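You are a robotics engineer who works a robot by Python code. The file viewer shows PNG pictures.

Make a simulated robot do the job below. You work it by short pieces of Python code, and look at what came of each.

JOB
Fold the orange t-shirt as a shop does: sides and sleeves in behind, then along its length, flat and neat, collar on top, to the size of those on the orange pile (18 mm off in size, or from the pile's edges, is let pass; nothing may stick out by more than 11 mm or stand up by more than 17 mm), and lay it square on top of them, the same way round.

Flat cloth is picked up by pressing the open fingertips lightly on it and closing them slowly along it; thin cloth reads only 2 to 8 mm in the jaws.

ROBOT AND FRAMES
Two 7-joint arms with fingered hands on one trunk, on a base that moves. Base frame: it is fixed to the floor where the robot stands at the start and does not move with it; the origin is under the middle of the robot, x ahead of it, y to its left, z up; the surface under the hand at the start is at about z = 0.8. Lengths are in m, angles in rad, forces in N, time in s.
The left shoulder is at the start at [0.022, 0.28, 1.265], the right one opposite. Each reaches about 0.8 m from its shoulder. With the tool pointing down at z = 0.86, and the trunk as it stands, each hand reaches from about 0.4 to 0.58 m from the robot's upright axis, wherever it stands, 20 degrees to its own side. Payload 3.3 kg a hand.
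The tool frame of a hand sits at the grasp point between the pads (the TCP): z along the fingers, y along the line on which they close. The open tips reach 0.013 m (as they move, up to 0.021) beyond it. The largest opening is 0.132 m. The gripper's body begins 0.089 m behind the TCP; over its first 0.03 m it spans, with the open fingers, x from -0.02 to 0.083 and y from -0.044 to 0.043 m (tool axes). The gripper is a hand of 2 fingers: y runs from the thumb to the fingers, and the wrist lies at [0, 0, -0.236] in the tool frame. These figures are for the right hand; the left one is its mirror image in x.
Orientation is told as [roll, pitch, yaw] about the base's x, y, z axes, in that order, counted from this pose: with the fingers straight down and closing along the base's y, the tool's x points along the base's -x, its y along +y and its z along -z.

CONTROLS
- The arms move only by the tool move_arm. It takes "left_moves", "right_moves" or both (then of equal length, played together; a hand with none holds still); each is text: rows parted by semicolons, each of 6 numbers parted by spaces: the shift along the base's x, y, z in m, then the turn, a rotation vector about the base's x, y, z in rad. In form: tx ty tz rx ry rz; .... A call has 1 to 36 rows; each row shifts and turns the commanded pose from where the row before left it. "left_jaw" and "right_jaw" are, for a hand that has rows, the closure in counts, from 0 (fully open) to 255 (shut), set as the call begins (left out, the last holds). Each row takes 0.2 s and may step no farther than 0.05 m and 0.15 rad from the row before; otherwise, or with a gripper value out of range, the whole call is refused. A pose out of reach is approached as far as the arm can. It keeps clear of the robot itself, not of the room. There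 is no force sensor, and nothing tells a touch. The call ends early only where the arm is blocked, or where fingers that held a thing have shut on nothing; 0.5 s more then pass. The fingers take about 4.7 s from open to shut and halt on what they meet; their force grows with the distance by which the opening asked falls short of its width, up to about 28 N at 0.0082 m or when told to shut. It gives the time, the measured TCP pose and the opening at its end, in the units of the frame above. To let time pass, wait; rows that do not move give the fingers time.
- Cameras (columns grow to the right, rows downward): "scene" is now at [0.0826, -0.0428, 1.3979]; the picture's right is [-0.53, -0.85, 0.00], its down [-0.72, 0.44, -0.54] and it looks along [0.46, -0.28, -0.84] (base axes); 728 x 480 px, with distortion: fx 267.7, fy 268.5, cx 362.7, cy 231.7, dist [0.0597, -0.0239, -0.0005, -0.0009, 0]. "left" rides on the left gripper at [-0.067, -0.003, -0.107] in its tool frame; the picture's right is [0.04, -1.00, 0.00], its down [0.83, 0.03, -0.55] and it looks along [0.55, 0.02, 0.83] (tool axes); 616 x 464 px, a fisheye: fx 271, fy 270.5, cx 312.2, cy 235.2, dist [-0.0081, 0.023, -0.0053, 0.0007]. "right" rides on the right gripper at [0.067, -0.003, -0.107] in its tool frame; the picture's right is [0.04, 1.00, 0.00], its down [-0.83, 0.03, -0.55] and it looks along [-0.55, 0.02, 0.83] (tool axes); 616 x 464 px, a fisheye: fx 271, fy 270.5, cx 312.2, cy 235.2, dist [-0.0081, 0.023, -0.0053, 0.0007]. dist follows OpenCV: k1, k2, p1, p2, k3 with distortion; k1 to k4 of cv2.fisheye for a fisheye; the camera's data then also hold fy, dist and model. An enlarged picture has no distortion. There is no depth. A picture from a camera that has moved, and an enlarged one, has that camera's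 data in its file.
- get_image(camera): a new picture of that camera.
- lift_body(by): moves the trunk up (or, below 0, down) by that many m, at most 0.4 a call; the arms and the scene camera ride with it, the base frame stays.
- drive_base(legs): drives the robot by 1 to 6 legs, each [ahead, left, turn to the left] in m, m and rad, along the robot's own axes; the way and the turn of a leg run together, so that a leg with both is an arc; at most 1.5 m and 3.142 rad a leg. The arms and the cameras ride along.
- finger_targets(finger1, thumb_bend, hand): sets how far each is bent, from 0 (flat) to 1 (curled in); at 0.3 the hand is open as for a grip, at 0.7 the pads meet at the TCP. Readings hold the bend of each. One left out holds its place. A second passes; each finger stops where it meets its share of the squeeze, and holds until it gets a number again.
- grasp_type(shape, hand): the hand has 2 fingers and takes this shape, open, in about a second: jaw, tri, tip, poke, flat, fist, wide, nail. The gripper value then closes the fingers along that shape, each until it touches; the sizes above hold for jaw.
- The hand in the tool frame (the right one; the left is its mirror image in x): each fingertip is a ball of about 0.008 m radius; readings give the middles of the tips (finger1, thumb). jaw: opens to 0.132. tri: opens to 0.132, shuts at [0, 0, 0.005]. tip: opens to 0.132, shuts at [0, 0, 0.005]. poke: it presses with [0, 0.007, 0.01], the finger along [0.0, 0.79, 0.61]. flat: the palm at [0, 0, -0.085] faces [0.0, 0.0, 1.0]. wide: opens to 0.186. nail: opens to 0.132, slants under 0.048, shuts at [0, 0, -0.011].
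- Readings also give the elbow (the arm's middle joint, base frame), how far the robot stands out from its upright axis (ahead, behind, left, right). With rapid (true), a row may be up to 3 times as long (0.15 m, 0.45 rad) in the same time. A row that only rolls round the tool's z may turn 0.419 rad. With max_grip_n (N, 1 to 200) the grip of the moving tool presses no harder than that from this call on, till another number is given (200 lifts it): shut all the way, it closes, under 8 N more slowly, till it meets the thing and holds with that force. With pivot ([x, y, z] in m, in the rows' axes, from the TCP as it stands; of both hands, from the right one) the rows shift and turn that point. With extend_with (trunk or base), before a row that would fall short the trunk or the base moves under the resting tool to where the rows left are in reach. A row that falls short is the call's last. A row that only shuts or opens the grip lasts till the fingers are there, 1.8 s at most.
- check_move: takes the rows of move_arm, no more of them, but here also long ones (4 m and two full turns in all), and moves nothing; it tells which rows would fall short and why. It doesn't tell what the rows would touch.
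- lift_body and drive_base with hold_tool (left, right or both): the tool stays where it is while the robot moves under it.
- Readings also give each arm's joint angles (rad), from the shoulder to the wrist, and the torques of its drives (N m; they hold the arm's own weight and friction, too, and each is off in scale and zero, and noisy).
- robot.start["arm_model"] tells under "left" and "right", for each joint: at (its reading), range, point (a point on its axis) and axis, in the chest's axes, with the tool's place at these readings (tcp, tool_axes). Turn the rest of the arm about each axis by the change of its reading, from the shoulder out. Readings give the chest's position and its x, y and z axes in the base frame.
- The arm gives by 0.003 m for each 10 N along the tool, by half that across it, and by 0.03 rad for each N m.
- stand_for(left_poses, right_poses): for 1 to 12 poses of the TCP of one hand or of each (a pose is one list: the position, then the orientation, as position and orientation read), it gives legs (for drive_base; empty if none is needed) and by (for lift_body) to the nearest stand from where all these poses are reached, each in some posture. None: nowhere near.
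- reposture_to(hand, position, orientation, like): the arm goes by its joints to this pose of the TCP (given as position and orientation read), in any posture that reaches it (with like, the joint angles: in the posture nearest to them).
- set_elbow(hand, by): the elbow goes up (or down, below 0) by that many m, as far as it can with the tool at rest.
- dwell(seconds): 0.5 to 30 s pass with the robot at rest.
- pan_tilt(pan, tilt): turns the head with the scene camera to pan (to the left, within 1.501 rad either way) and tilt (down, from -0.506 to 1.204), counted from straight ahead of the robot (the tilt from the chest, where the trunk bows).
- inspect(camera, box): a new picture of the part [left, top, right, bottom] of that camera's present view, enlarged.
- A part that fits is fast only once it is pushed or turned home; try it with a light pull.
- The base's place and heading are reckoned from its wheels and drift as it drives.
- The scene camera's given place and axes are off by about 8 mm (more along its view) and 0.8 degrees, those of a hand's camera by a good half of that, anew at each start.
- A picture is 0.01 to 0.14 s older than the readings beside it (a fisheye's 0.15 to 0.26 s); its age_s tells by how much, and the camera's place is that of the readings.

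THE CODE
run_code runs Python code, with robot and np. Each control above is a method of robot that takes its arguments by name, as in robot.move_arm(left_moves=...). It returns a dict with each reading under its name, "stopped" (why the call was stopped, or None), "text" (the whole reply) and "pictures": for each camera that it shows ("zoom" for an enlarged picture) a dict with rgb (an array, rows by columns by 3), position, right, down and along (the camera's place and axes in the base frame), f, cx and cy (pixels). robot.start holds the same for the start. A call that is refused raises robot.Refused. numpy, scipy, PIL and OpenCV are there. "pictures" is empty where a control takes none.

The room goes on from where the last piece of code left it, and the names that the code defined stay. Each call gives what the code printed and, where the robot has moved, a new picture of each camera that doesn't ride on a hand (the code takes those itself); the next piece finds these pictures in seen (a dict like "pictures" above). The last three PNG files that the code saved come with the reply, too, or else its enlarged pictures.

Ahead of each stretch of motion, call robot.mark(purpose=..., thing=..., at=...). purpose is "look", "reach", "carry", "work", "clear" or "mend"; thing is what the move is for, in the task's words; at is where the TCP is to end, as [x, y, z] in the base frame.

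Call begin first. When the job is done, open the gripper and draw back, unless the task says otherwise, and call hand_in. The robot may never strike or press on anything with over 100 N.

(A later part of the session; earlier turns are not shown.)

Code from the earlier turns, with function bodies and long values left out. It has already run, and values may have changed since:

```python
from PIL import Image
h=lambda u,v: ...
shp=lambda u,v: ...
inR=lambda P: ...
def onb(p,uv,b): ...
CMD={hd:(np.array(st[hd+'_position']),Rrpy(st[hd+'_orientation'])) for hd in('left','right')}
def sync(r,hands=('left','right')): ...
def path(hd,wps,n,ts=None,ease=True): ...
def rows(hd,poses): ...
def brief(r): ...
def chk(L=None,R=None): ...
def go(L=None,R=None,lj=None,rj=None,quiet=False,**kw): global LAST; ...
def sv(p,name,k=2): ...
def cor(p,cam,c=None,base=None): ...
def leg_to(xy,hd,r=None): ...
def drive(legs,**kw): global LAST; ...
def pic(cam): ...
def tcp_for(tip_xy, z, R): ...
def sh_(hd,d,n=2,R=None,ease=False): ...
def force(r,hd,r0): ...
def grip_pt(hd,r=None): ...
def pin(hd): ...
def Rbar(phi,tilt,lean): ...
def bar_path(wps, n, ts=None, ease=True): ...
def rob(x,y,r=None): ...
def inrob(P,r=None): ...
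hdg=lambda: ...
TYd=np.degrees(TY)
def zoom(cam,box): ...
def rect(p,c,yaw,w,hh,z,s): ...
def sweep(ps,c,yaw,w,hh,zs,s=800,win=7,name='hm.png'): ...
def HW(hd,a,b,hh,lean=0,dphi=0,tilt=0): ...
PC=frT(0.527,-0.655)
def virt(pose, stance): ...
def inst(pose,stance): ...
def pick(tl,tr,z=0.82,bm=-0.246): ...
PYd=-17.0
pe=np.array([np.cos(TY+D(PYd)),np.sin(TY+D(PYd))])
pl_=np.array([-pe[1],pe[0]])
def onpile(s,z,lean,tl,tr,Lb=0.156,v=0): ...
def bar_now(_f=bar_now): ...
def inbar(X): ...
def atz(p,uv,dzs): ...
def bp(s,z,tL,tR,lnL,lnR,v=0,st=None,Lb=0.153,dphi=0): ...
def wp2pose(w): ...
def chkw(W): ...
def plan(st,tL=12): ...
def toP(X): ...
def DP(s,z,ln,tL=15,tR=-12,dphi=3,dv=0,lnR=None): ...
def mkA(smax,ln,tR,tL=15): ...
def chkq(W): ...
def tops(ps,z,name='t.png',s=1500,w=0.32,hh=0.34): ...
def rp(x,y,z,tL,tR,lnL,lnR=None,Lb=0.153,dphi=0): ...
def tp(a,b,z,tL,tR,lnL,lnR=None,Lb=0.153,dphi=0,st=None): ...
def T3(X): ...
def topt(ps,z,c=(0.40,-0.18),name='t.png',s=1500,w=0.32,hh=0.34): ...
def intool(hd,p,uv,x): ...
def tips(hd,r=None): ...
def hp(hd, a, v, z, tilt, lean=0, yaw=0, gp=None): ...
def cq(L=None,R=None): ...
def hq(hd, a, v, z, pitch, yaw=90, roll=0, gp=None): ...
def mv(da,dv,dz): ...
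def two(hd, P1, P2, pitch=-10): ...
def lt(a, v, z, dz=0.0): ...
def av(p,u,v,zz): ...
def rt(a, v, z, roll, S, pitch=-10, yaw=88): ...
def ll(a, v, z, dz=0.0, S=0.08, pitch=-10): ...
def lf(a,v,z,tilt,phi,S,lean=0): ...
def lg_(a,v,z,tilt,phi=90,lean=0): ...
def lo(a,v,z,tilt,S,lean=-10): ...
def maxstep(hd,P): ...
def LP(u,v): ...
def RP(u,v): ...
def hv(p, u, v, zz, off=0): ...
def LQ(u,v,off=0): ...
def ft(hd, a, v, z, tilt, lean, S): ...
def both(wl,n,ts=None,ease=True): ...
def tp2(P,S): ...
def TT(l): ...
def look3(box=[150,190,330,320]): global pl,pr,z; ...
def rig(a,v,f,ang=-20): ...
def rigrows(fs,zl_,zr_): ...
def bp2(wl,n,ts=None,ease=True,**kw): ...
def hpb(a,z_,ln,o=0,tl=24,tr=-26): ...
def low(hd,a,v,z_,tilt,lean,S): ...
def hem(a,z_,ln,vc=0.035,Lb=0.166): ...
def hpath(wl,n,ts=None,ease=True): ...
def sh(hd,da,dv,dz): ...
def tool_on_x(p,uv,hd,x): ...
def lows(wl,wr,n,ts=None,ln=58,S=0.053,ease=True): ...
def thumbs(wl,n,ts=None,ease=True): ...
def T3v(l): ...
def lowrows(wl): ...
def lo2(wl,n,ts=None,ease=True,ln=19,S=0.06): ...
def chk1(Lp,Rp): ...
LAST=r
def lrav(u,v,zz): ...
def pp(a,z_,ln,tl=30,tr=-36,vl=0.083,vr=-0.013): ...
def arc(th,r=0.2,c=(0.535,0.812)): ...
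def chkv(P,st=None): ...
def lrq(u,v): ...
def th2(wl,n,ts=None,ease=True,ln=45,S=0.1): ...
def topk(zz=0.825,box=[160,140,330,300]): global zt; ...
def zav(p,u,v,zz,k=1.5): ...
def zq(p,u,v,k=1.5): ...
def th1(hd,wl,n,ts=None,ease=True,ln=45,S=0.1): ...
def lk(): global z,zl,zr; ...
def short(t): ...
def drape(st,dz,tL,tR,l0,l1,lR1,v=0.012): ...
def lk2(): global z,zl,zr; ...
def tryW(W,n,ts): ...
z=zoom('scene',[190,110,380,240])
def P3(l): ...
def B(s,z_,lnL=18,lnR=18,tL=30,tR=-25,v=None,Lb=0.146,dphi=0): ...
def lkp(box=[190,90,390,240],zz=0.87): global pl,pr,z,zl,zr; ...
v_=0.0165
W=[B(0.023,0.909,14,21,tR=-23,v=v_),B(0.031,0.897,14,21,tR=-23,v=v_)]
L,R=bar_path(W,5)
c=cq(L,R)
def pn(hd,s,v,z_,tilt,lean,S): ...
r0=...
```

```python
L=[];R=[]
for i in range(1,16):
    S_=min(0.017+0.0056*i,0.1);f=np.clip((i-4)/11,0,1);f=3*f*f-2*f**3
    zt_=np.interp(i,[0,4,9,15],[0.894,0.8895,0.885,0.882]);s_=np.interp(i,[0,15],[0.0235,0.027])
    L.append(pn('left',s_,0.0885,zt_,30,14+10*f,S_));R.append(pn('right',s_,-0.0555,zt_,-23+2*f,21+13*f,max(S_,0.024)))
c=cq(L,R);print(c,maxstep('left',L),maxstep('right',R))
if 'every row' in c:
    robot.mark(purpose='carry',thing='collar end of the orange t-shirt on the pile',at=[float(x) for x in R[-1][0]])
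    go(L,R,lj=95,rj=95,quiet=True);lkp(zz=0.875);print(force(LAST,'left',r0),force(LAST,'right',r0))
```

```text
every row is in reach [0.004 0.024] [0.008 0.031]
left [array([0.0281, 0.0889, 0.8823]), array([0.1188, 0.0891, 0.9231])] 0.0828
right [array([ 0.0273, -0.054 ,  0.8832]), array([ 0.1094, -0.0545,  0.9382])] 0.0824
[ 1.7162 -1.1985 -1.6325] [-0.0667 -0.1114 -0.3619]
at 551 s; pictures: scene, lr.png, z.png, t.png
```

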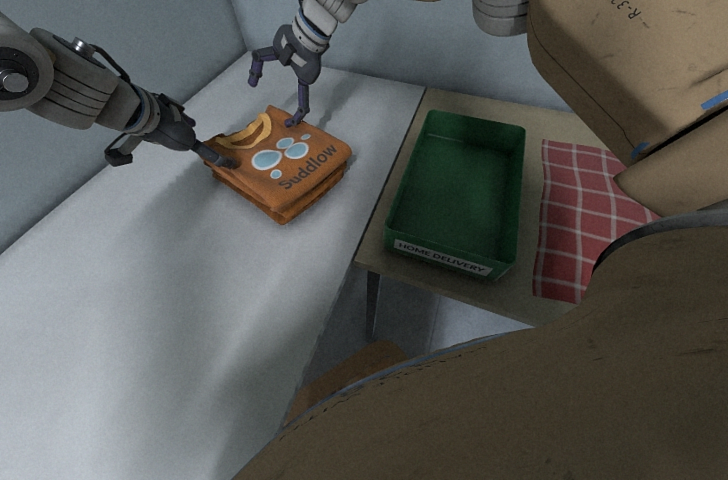

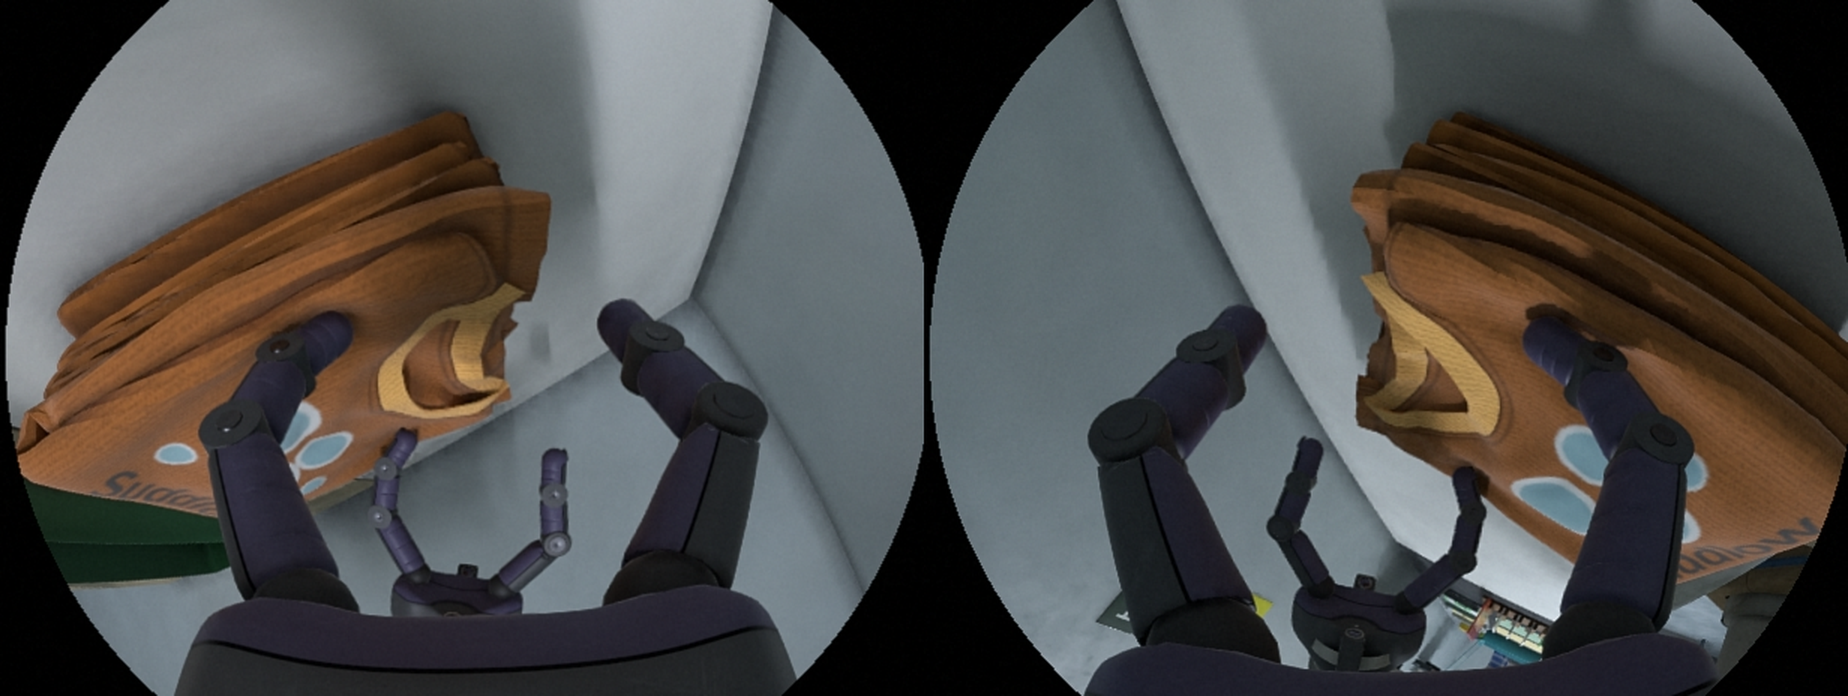

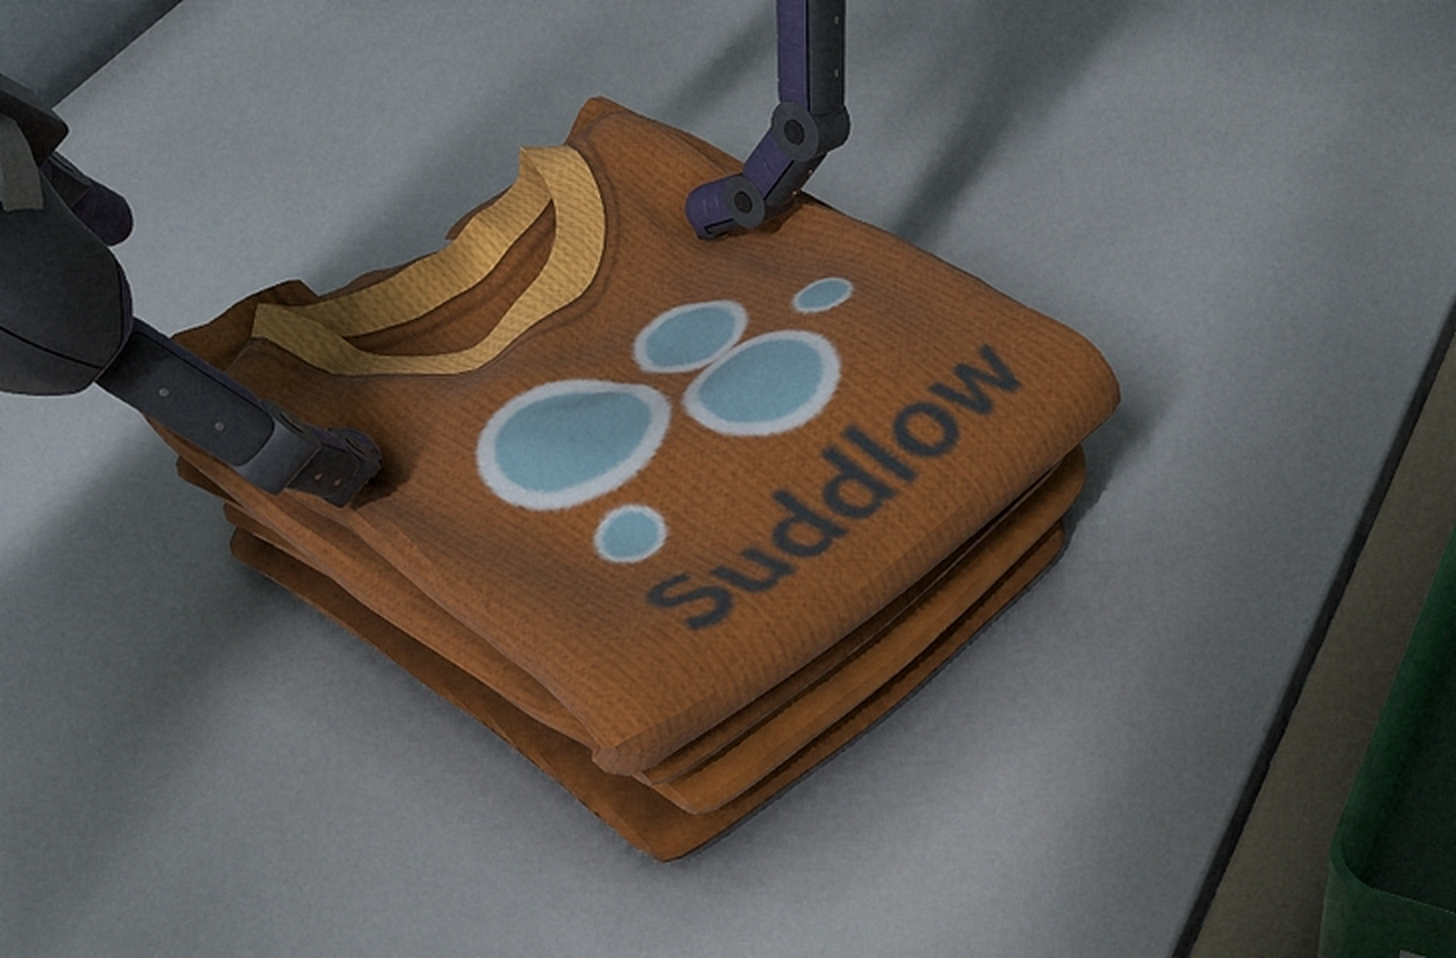

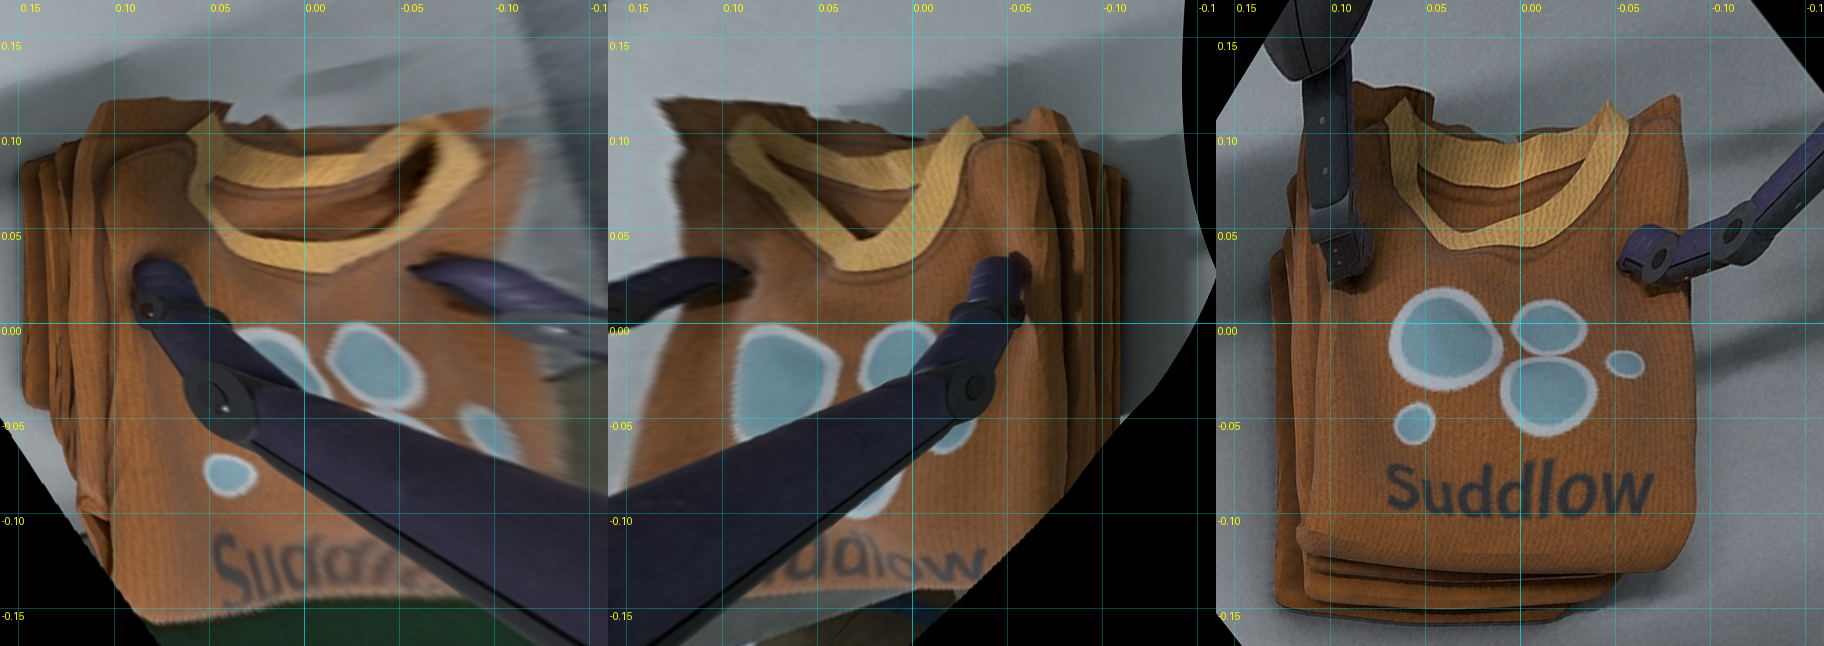

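```python
print('tipL',P3([(z,h(256,304)),lrq(522,292)]),P3([lrq(522,292),lrq(1362,396)]))
print('tipR',P3([(z,h(521,149)),lrq(1362,277)]),P3([lrq(509,388),lrq(1362,277)]))
print('hemL corner',P3([lrq(550,195),lrq(1358,428)]))
print('hemL flap in',P3([(z,h(302,281)),lrq(528,300)]))
print('hemR corner',P3([(z,h(597,98)),lrq(1353,190)]))
print('bubbles',P3([(z,h(630,533)),lrq(176,454)]),P3([(z,h(822,295)),lrq(314,485)]),P3([(z,h(690,338)),lrq(327,450),]))
print('foldL',P3([(z,h(617,752)),lrq(17,452)]),P3([(z,h(594,752)),lrq(45,408)]))
zl=zoom('left',[200,60,400,300]);zr=zoom('right',[250,60,470,300])
Image.fromarray(np.hstack([zl['rgb'],zr['rgb']])).resize((1848,924),Image.LANCZOS).save('lr.png')
```

```text
tipL [0.1025 0.0671 0.8861 0.0006] [0.1045 0.0625 0.8831 0.0004]
tipR [ 0.1025 -0.0385  0.884   0.0006] [ 0.1021 -0.0399  0.8851  0.0009]
hemL corner [0.1099 0.1153 0.8835 0.    ]
hemL flap in [0.1107 0.0475 0.8795 0.0001]
hemR corner [ 0.1083 -0.0765  0.8812  0.0008]
bubbles [-0.0634  0.0608  0.8862  0.0001] [-0.0378 -0.0426  0.8912  0.0005] [-0.0126 -0.0085  0.8848  0.0011]
foldL [-0.116   0.1133  0.8823  0.001 ] [-0.0986  0.1112  0.8675  0.0019]
at 551 s; pictures: lr.png
```

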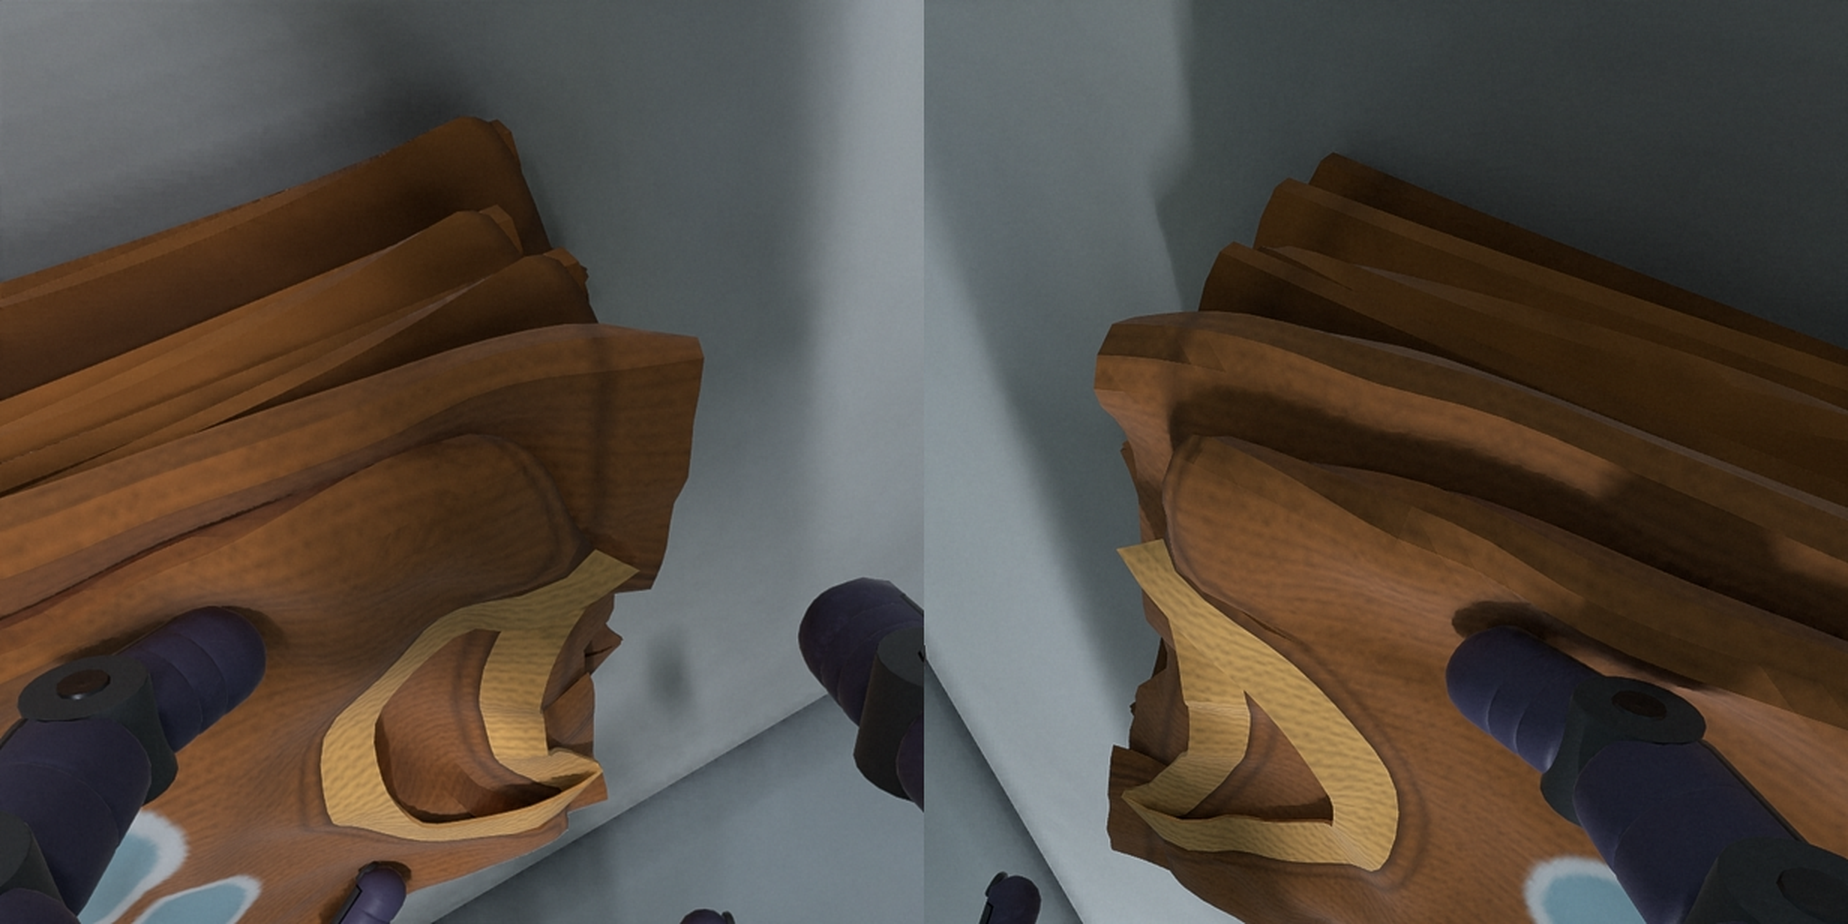

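```python
def pn2(wl,n,ts=None,ease=True,lnL=24,lnR=34,S=0.1,tL=30,tR=-21):
    return path('left',[pn('left',*w[0],tL,lnL,S) for w in wl],n,ts,ease),path('right',[pn('right',*w[1],tR,lnR,S) for w in wl],n,ts,ease)
L,R=pn2([((0.0275,0.0885,0.8785),(0.0275,-0.0555,0.878)),((0.038,0.0895,0.8785),(0.038,-0.0545,0.878))],6,[0.35,1])
c=cq(L,R);print(c)
if 'every row' in c:
    robot.mark(purpose='work',thing='square the orange t-shirt on the pile',at=[float(x) for x in R[-1][0]])
    go(L,R,quiet=True);lkp(zz=0.882);print(force(LAST,'left',r0),force(LAST,'right',r0))
```

```text
every row is in reach
left [array([0.038 , 0.0901, 0.8781]), array([0.1294, 0.0897, 0.9194])] 0.0832
right [array([ 0.0379, -0.0534,  0.8791]), array([ 0.1208, -0.0533,  0.9342])] 0.082
[ 0.0548 -1.7743 -0.1458] [ 0.173   0.6459 -0.9922]
at 553 s; pictures: scene, lr.png, z.png, t.png
```

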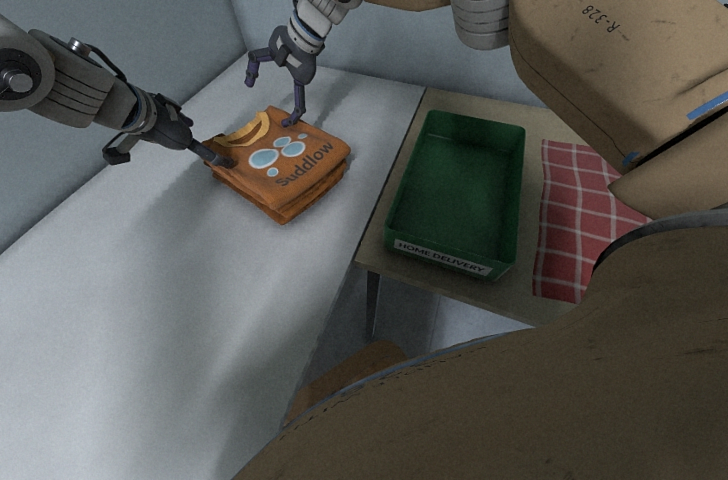

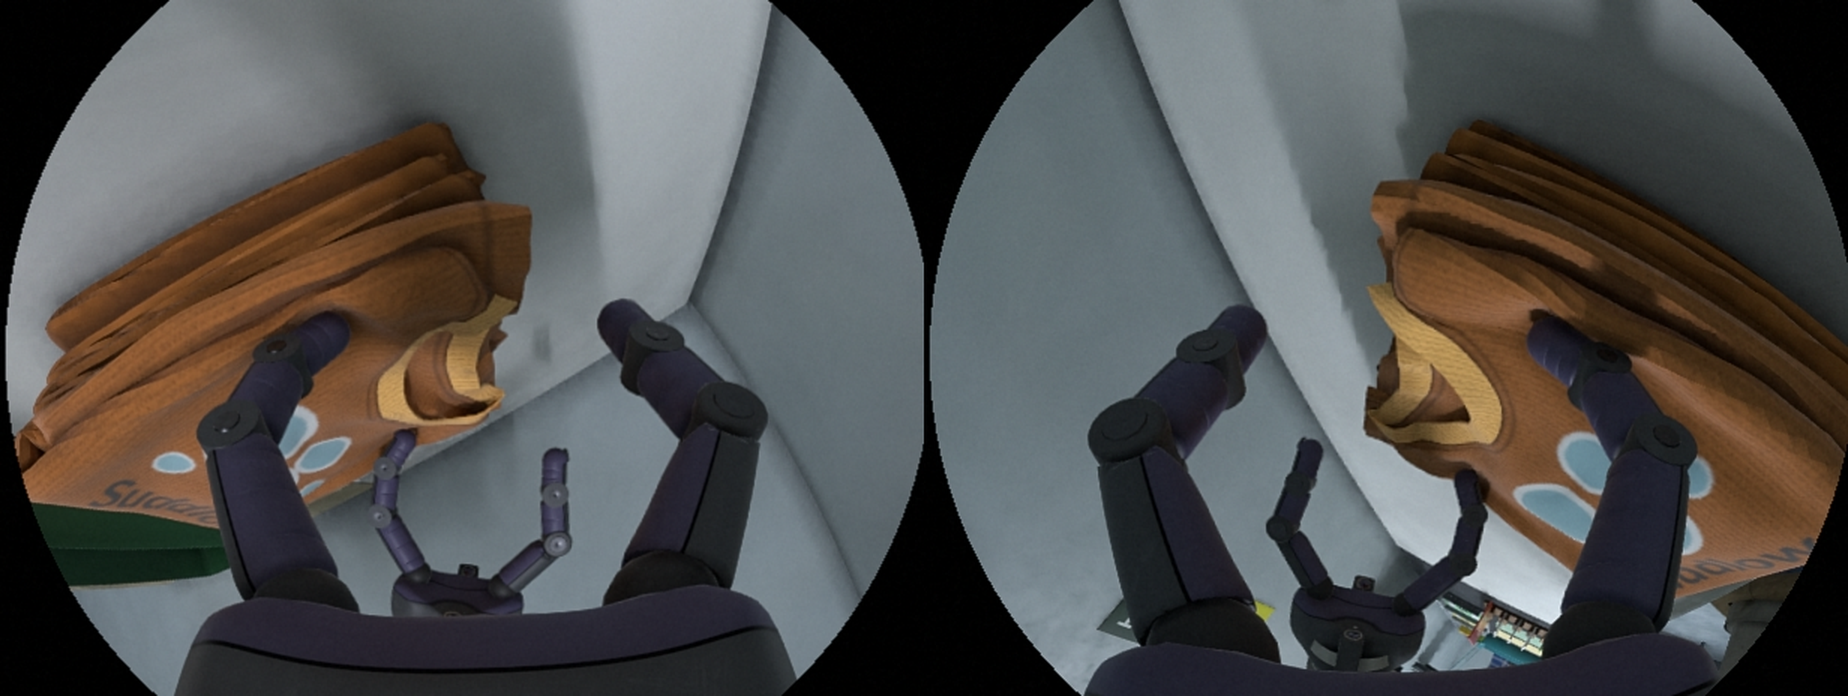

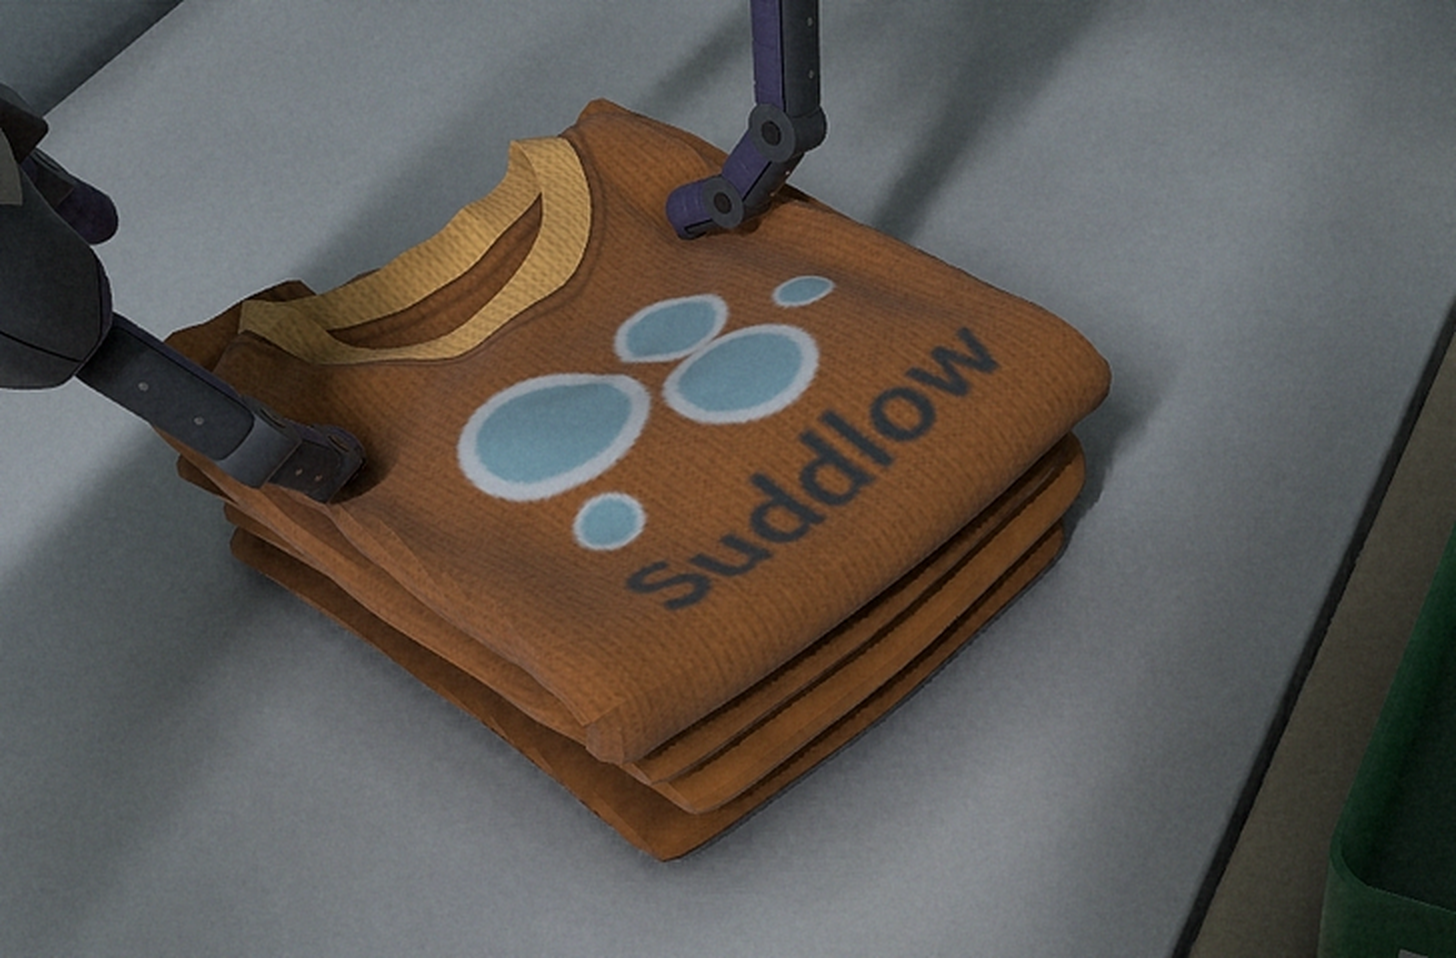

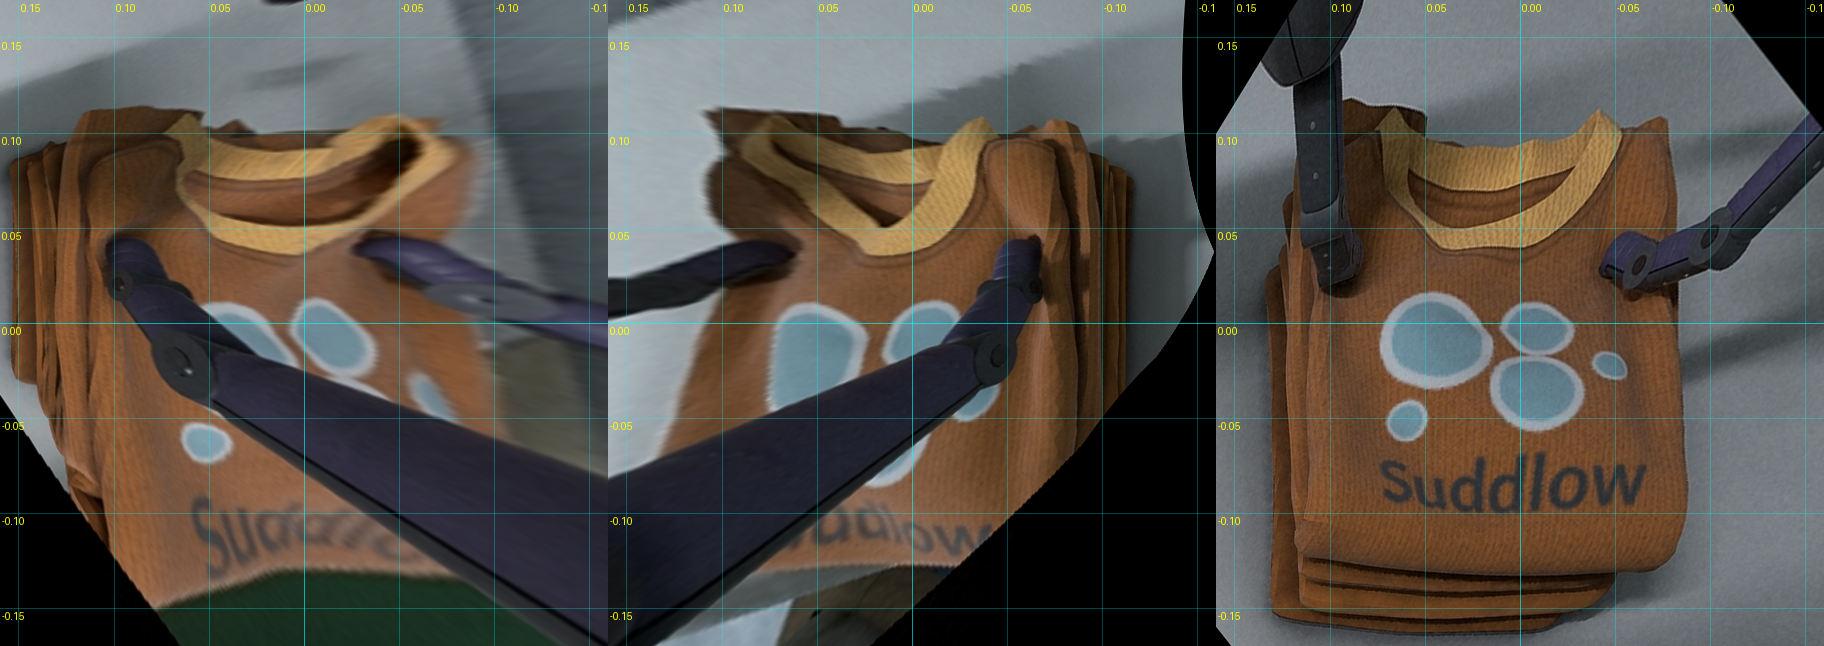

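```python
print('tipL',P3([(z,h(244,301)),lrq(515,300)]),P3([lrq(515,300),lrq(1371,409)]))
print('tipR',P3([(z,h(510,142)),lrq(1367,288)]))
print('hemL corner',P3([lrq(531,208),lrq(1366,433)]))
print('hemR corner',P3([(z,h(597,99)),lrq(1372,200)]))
print('bubbles',P3([(z,h(609,521)),lrq(173,463)]),P3([(z,h(803,291)),lrq(313,489)]),P3([(z,h(671,328)),lrq(325,455),lrq(1582,462)]))
print('S',P3([(z,h(668,606)),lrq(103,505)]),P3([(z,h(972,330)),lrq(1812,540)]))
zl=zoom('left',[0,220,200,400]);zr=zoom('right',[440,200,616,420])
Image.fromarray(np.hstack([zl['rgb'],zr['rgb']])).resize((1848,924),Image.LANCZOS).save('lr.png')
z2=zoom('scene',[255,130,365,230]);sv(z2,'z2.png',2)
```

```text
tipL [0.1083 0.0681 0.8849 0.0007] [0.1079 0.0659 0.8823 0.0012]
tipR [ 0.1077 -0.0384  0.8845  0.0007]
hemL corner [0.1132 0.1128 0.8798 0.0003]
hemR corner [ 0.1088 -0.0768  0.8805  0.0008]
bubbles [-0.0557  0.0616  0.8865  0.0001] [-0.0296 -0.0421  0.8897  0.0011] [-0.003  -0.0076  0.884   0.0019]
S [-0.0971  0.0738  0.8943  0.0032] [-0.0891 -0.0559  0.8944  0.0001]
at 553 s; pictures: lr.png, z2.png
```

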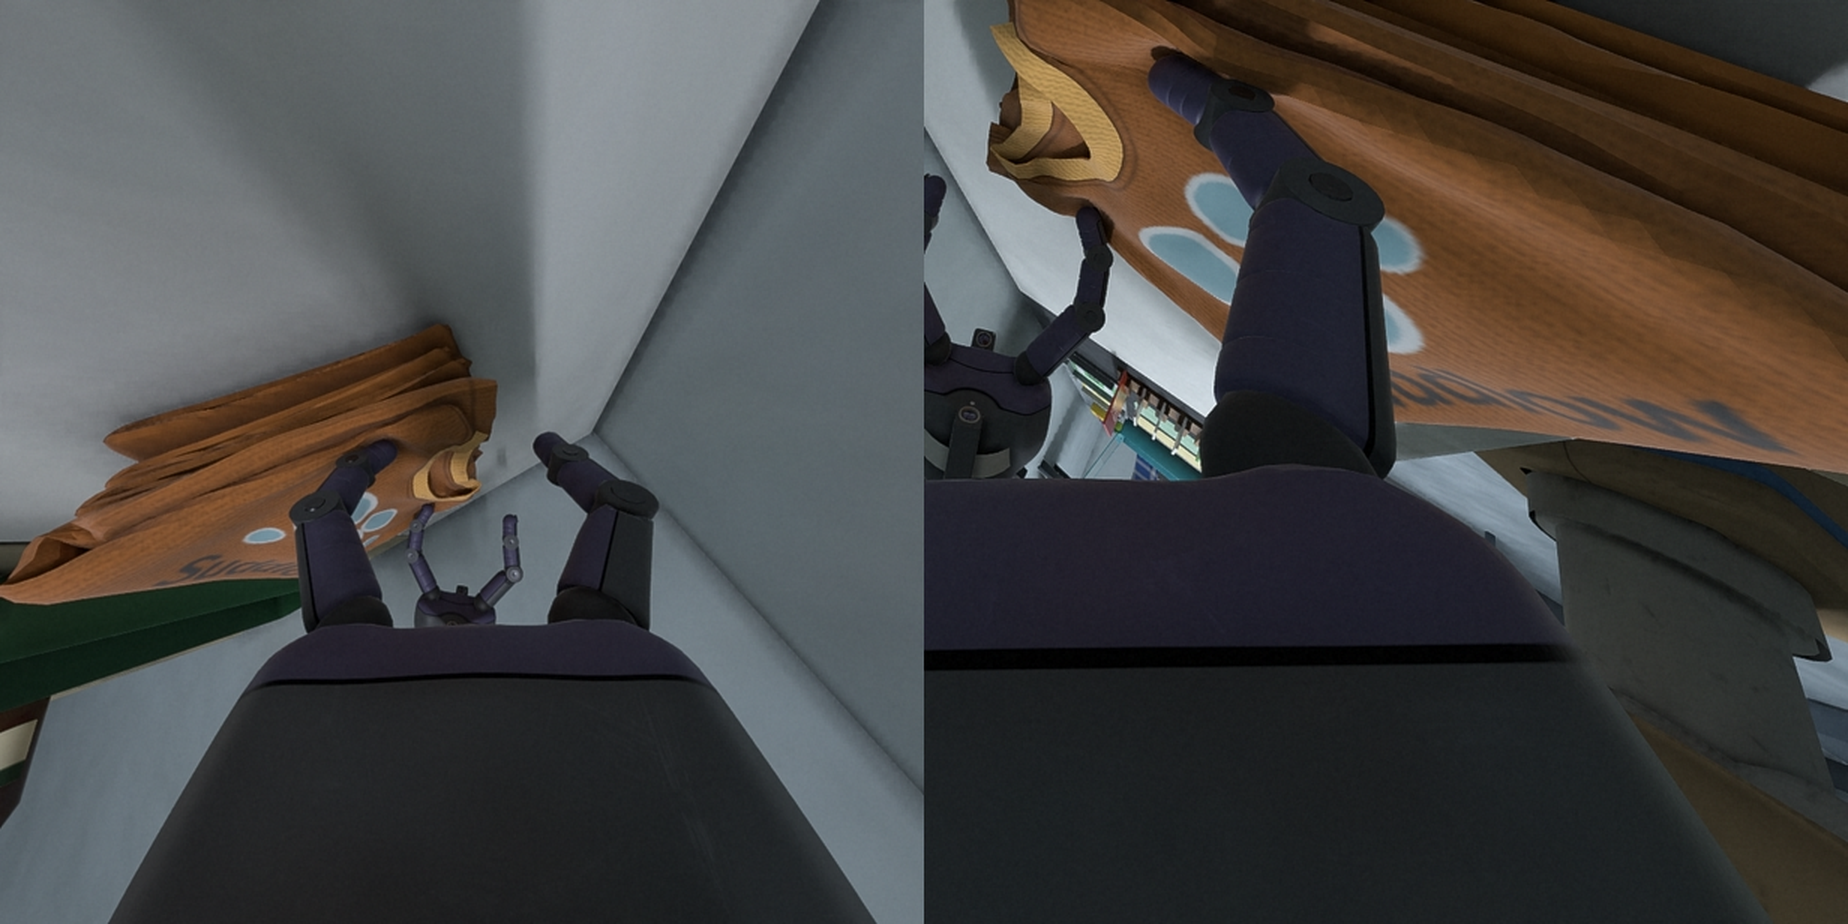

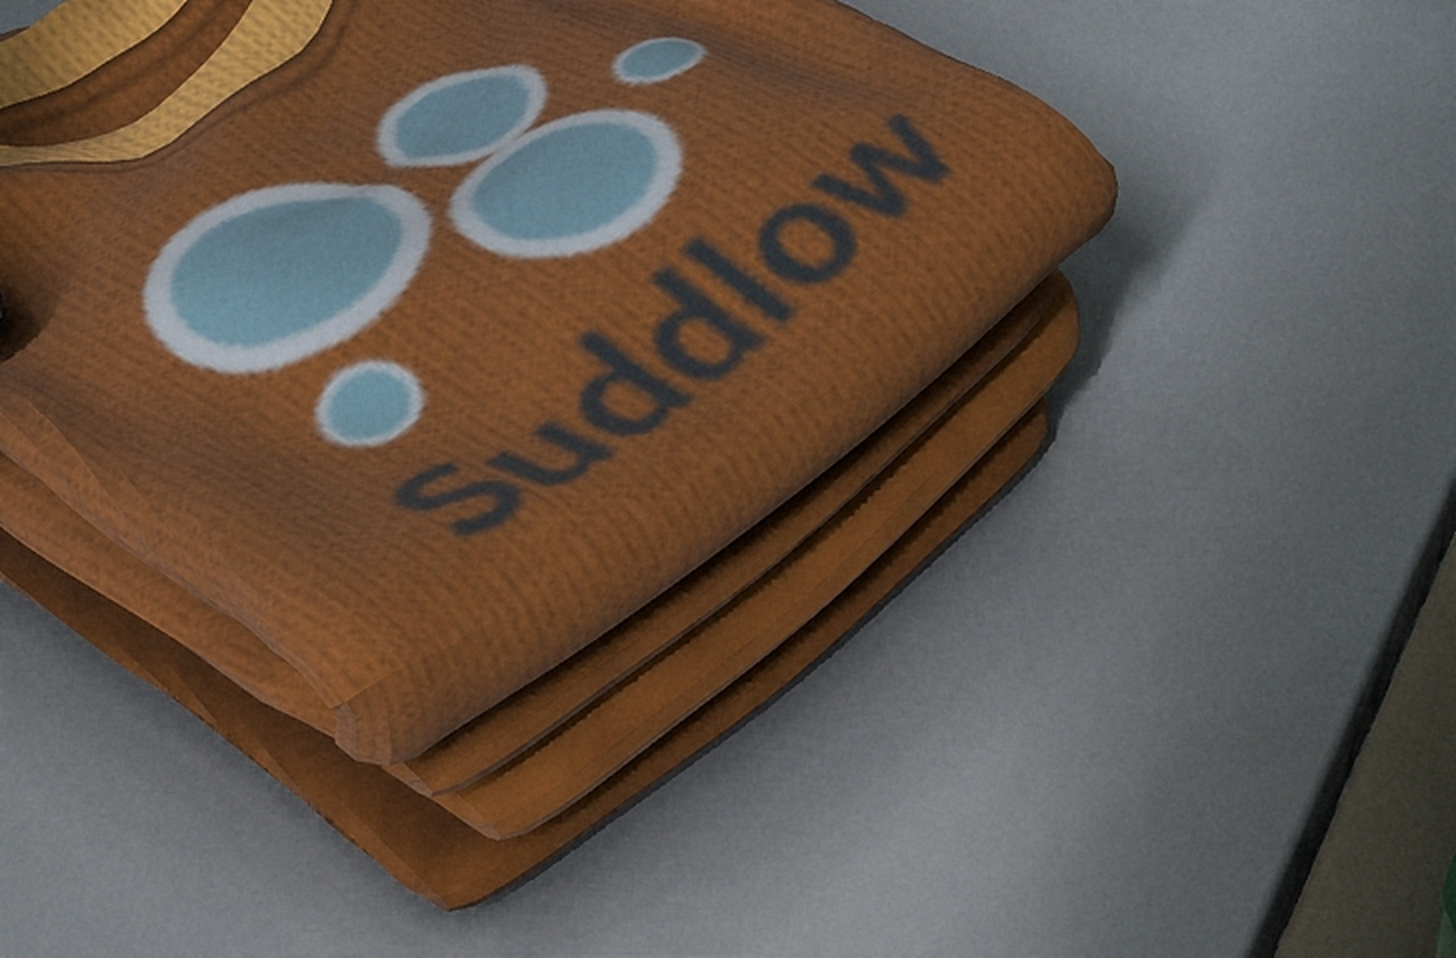

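```python
lkp()
print(CMD)
```

```text
left [array([0.038 , 0.0901, 0.8781]), array([0.1294, 0.0897, 0.9194])] 0.0832
right [array([ 0.0379, -0.0534,  0.8791]), array([ 0.1208, -0.0533,  0.9342])] 0.082
{'left': (array([ 0.3486, -0.7921,  0.9028]), array([[-0.7141, -0.6979, -0.0535],
       [-0.5304,  0.5894, -0.6093],
       [ 0.4568, -0.4067, -0.7912]])), 'right': (array([ 0.249 , -0.9022,  0.9098]), array([[-0.4493, -0.6334,  0.6301],
       [-0.8426,  0.5349, -0.063 ],
       [-0.2971, -0.5592, -0.774 ]]))}
at 553 s; pictures: lr.png, z.png, t.png
```

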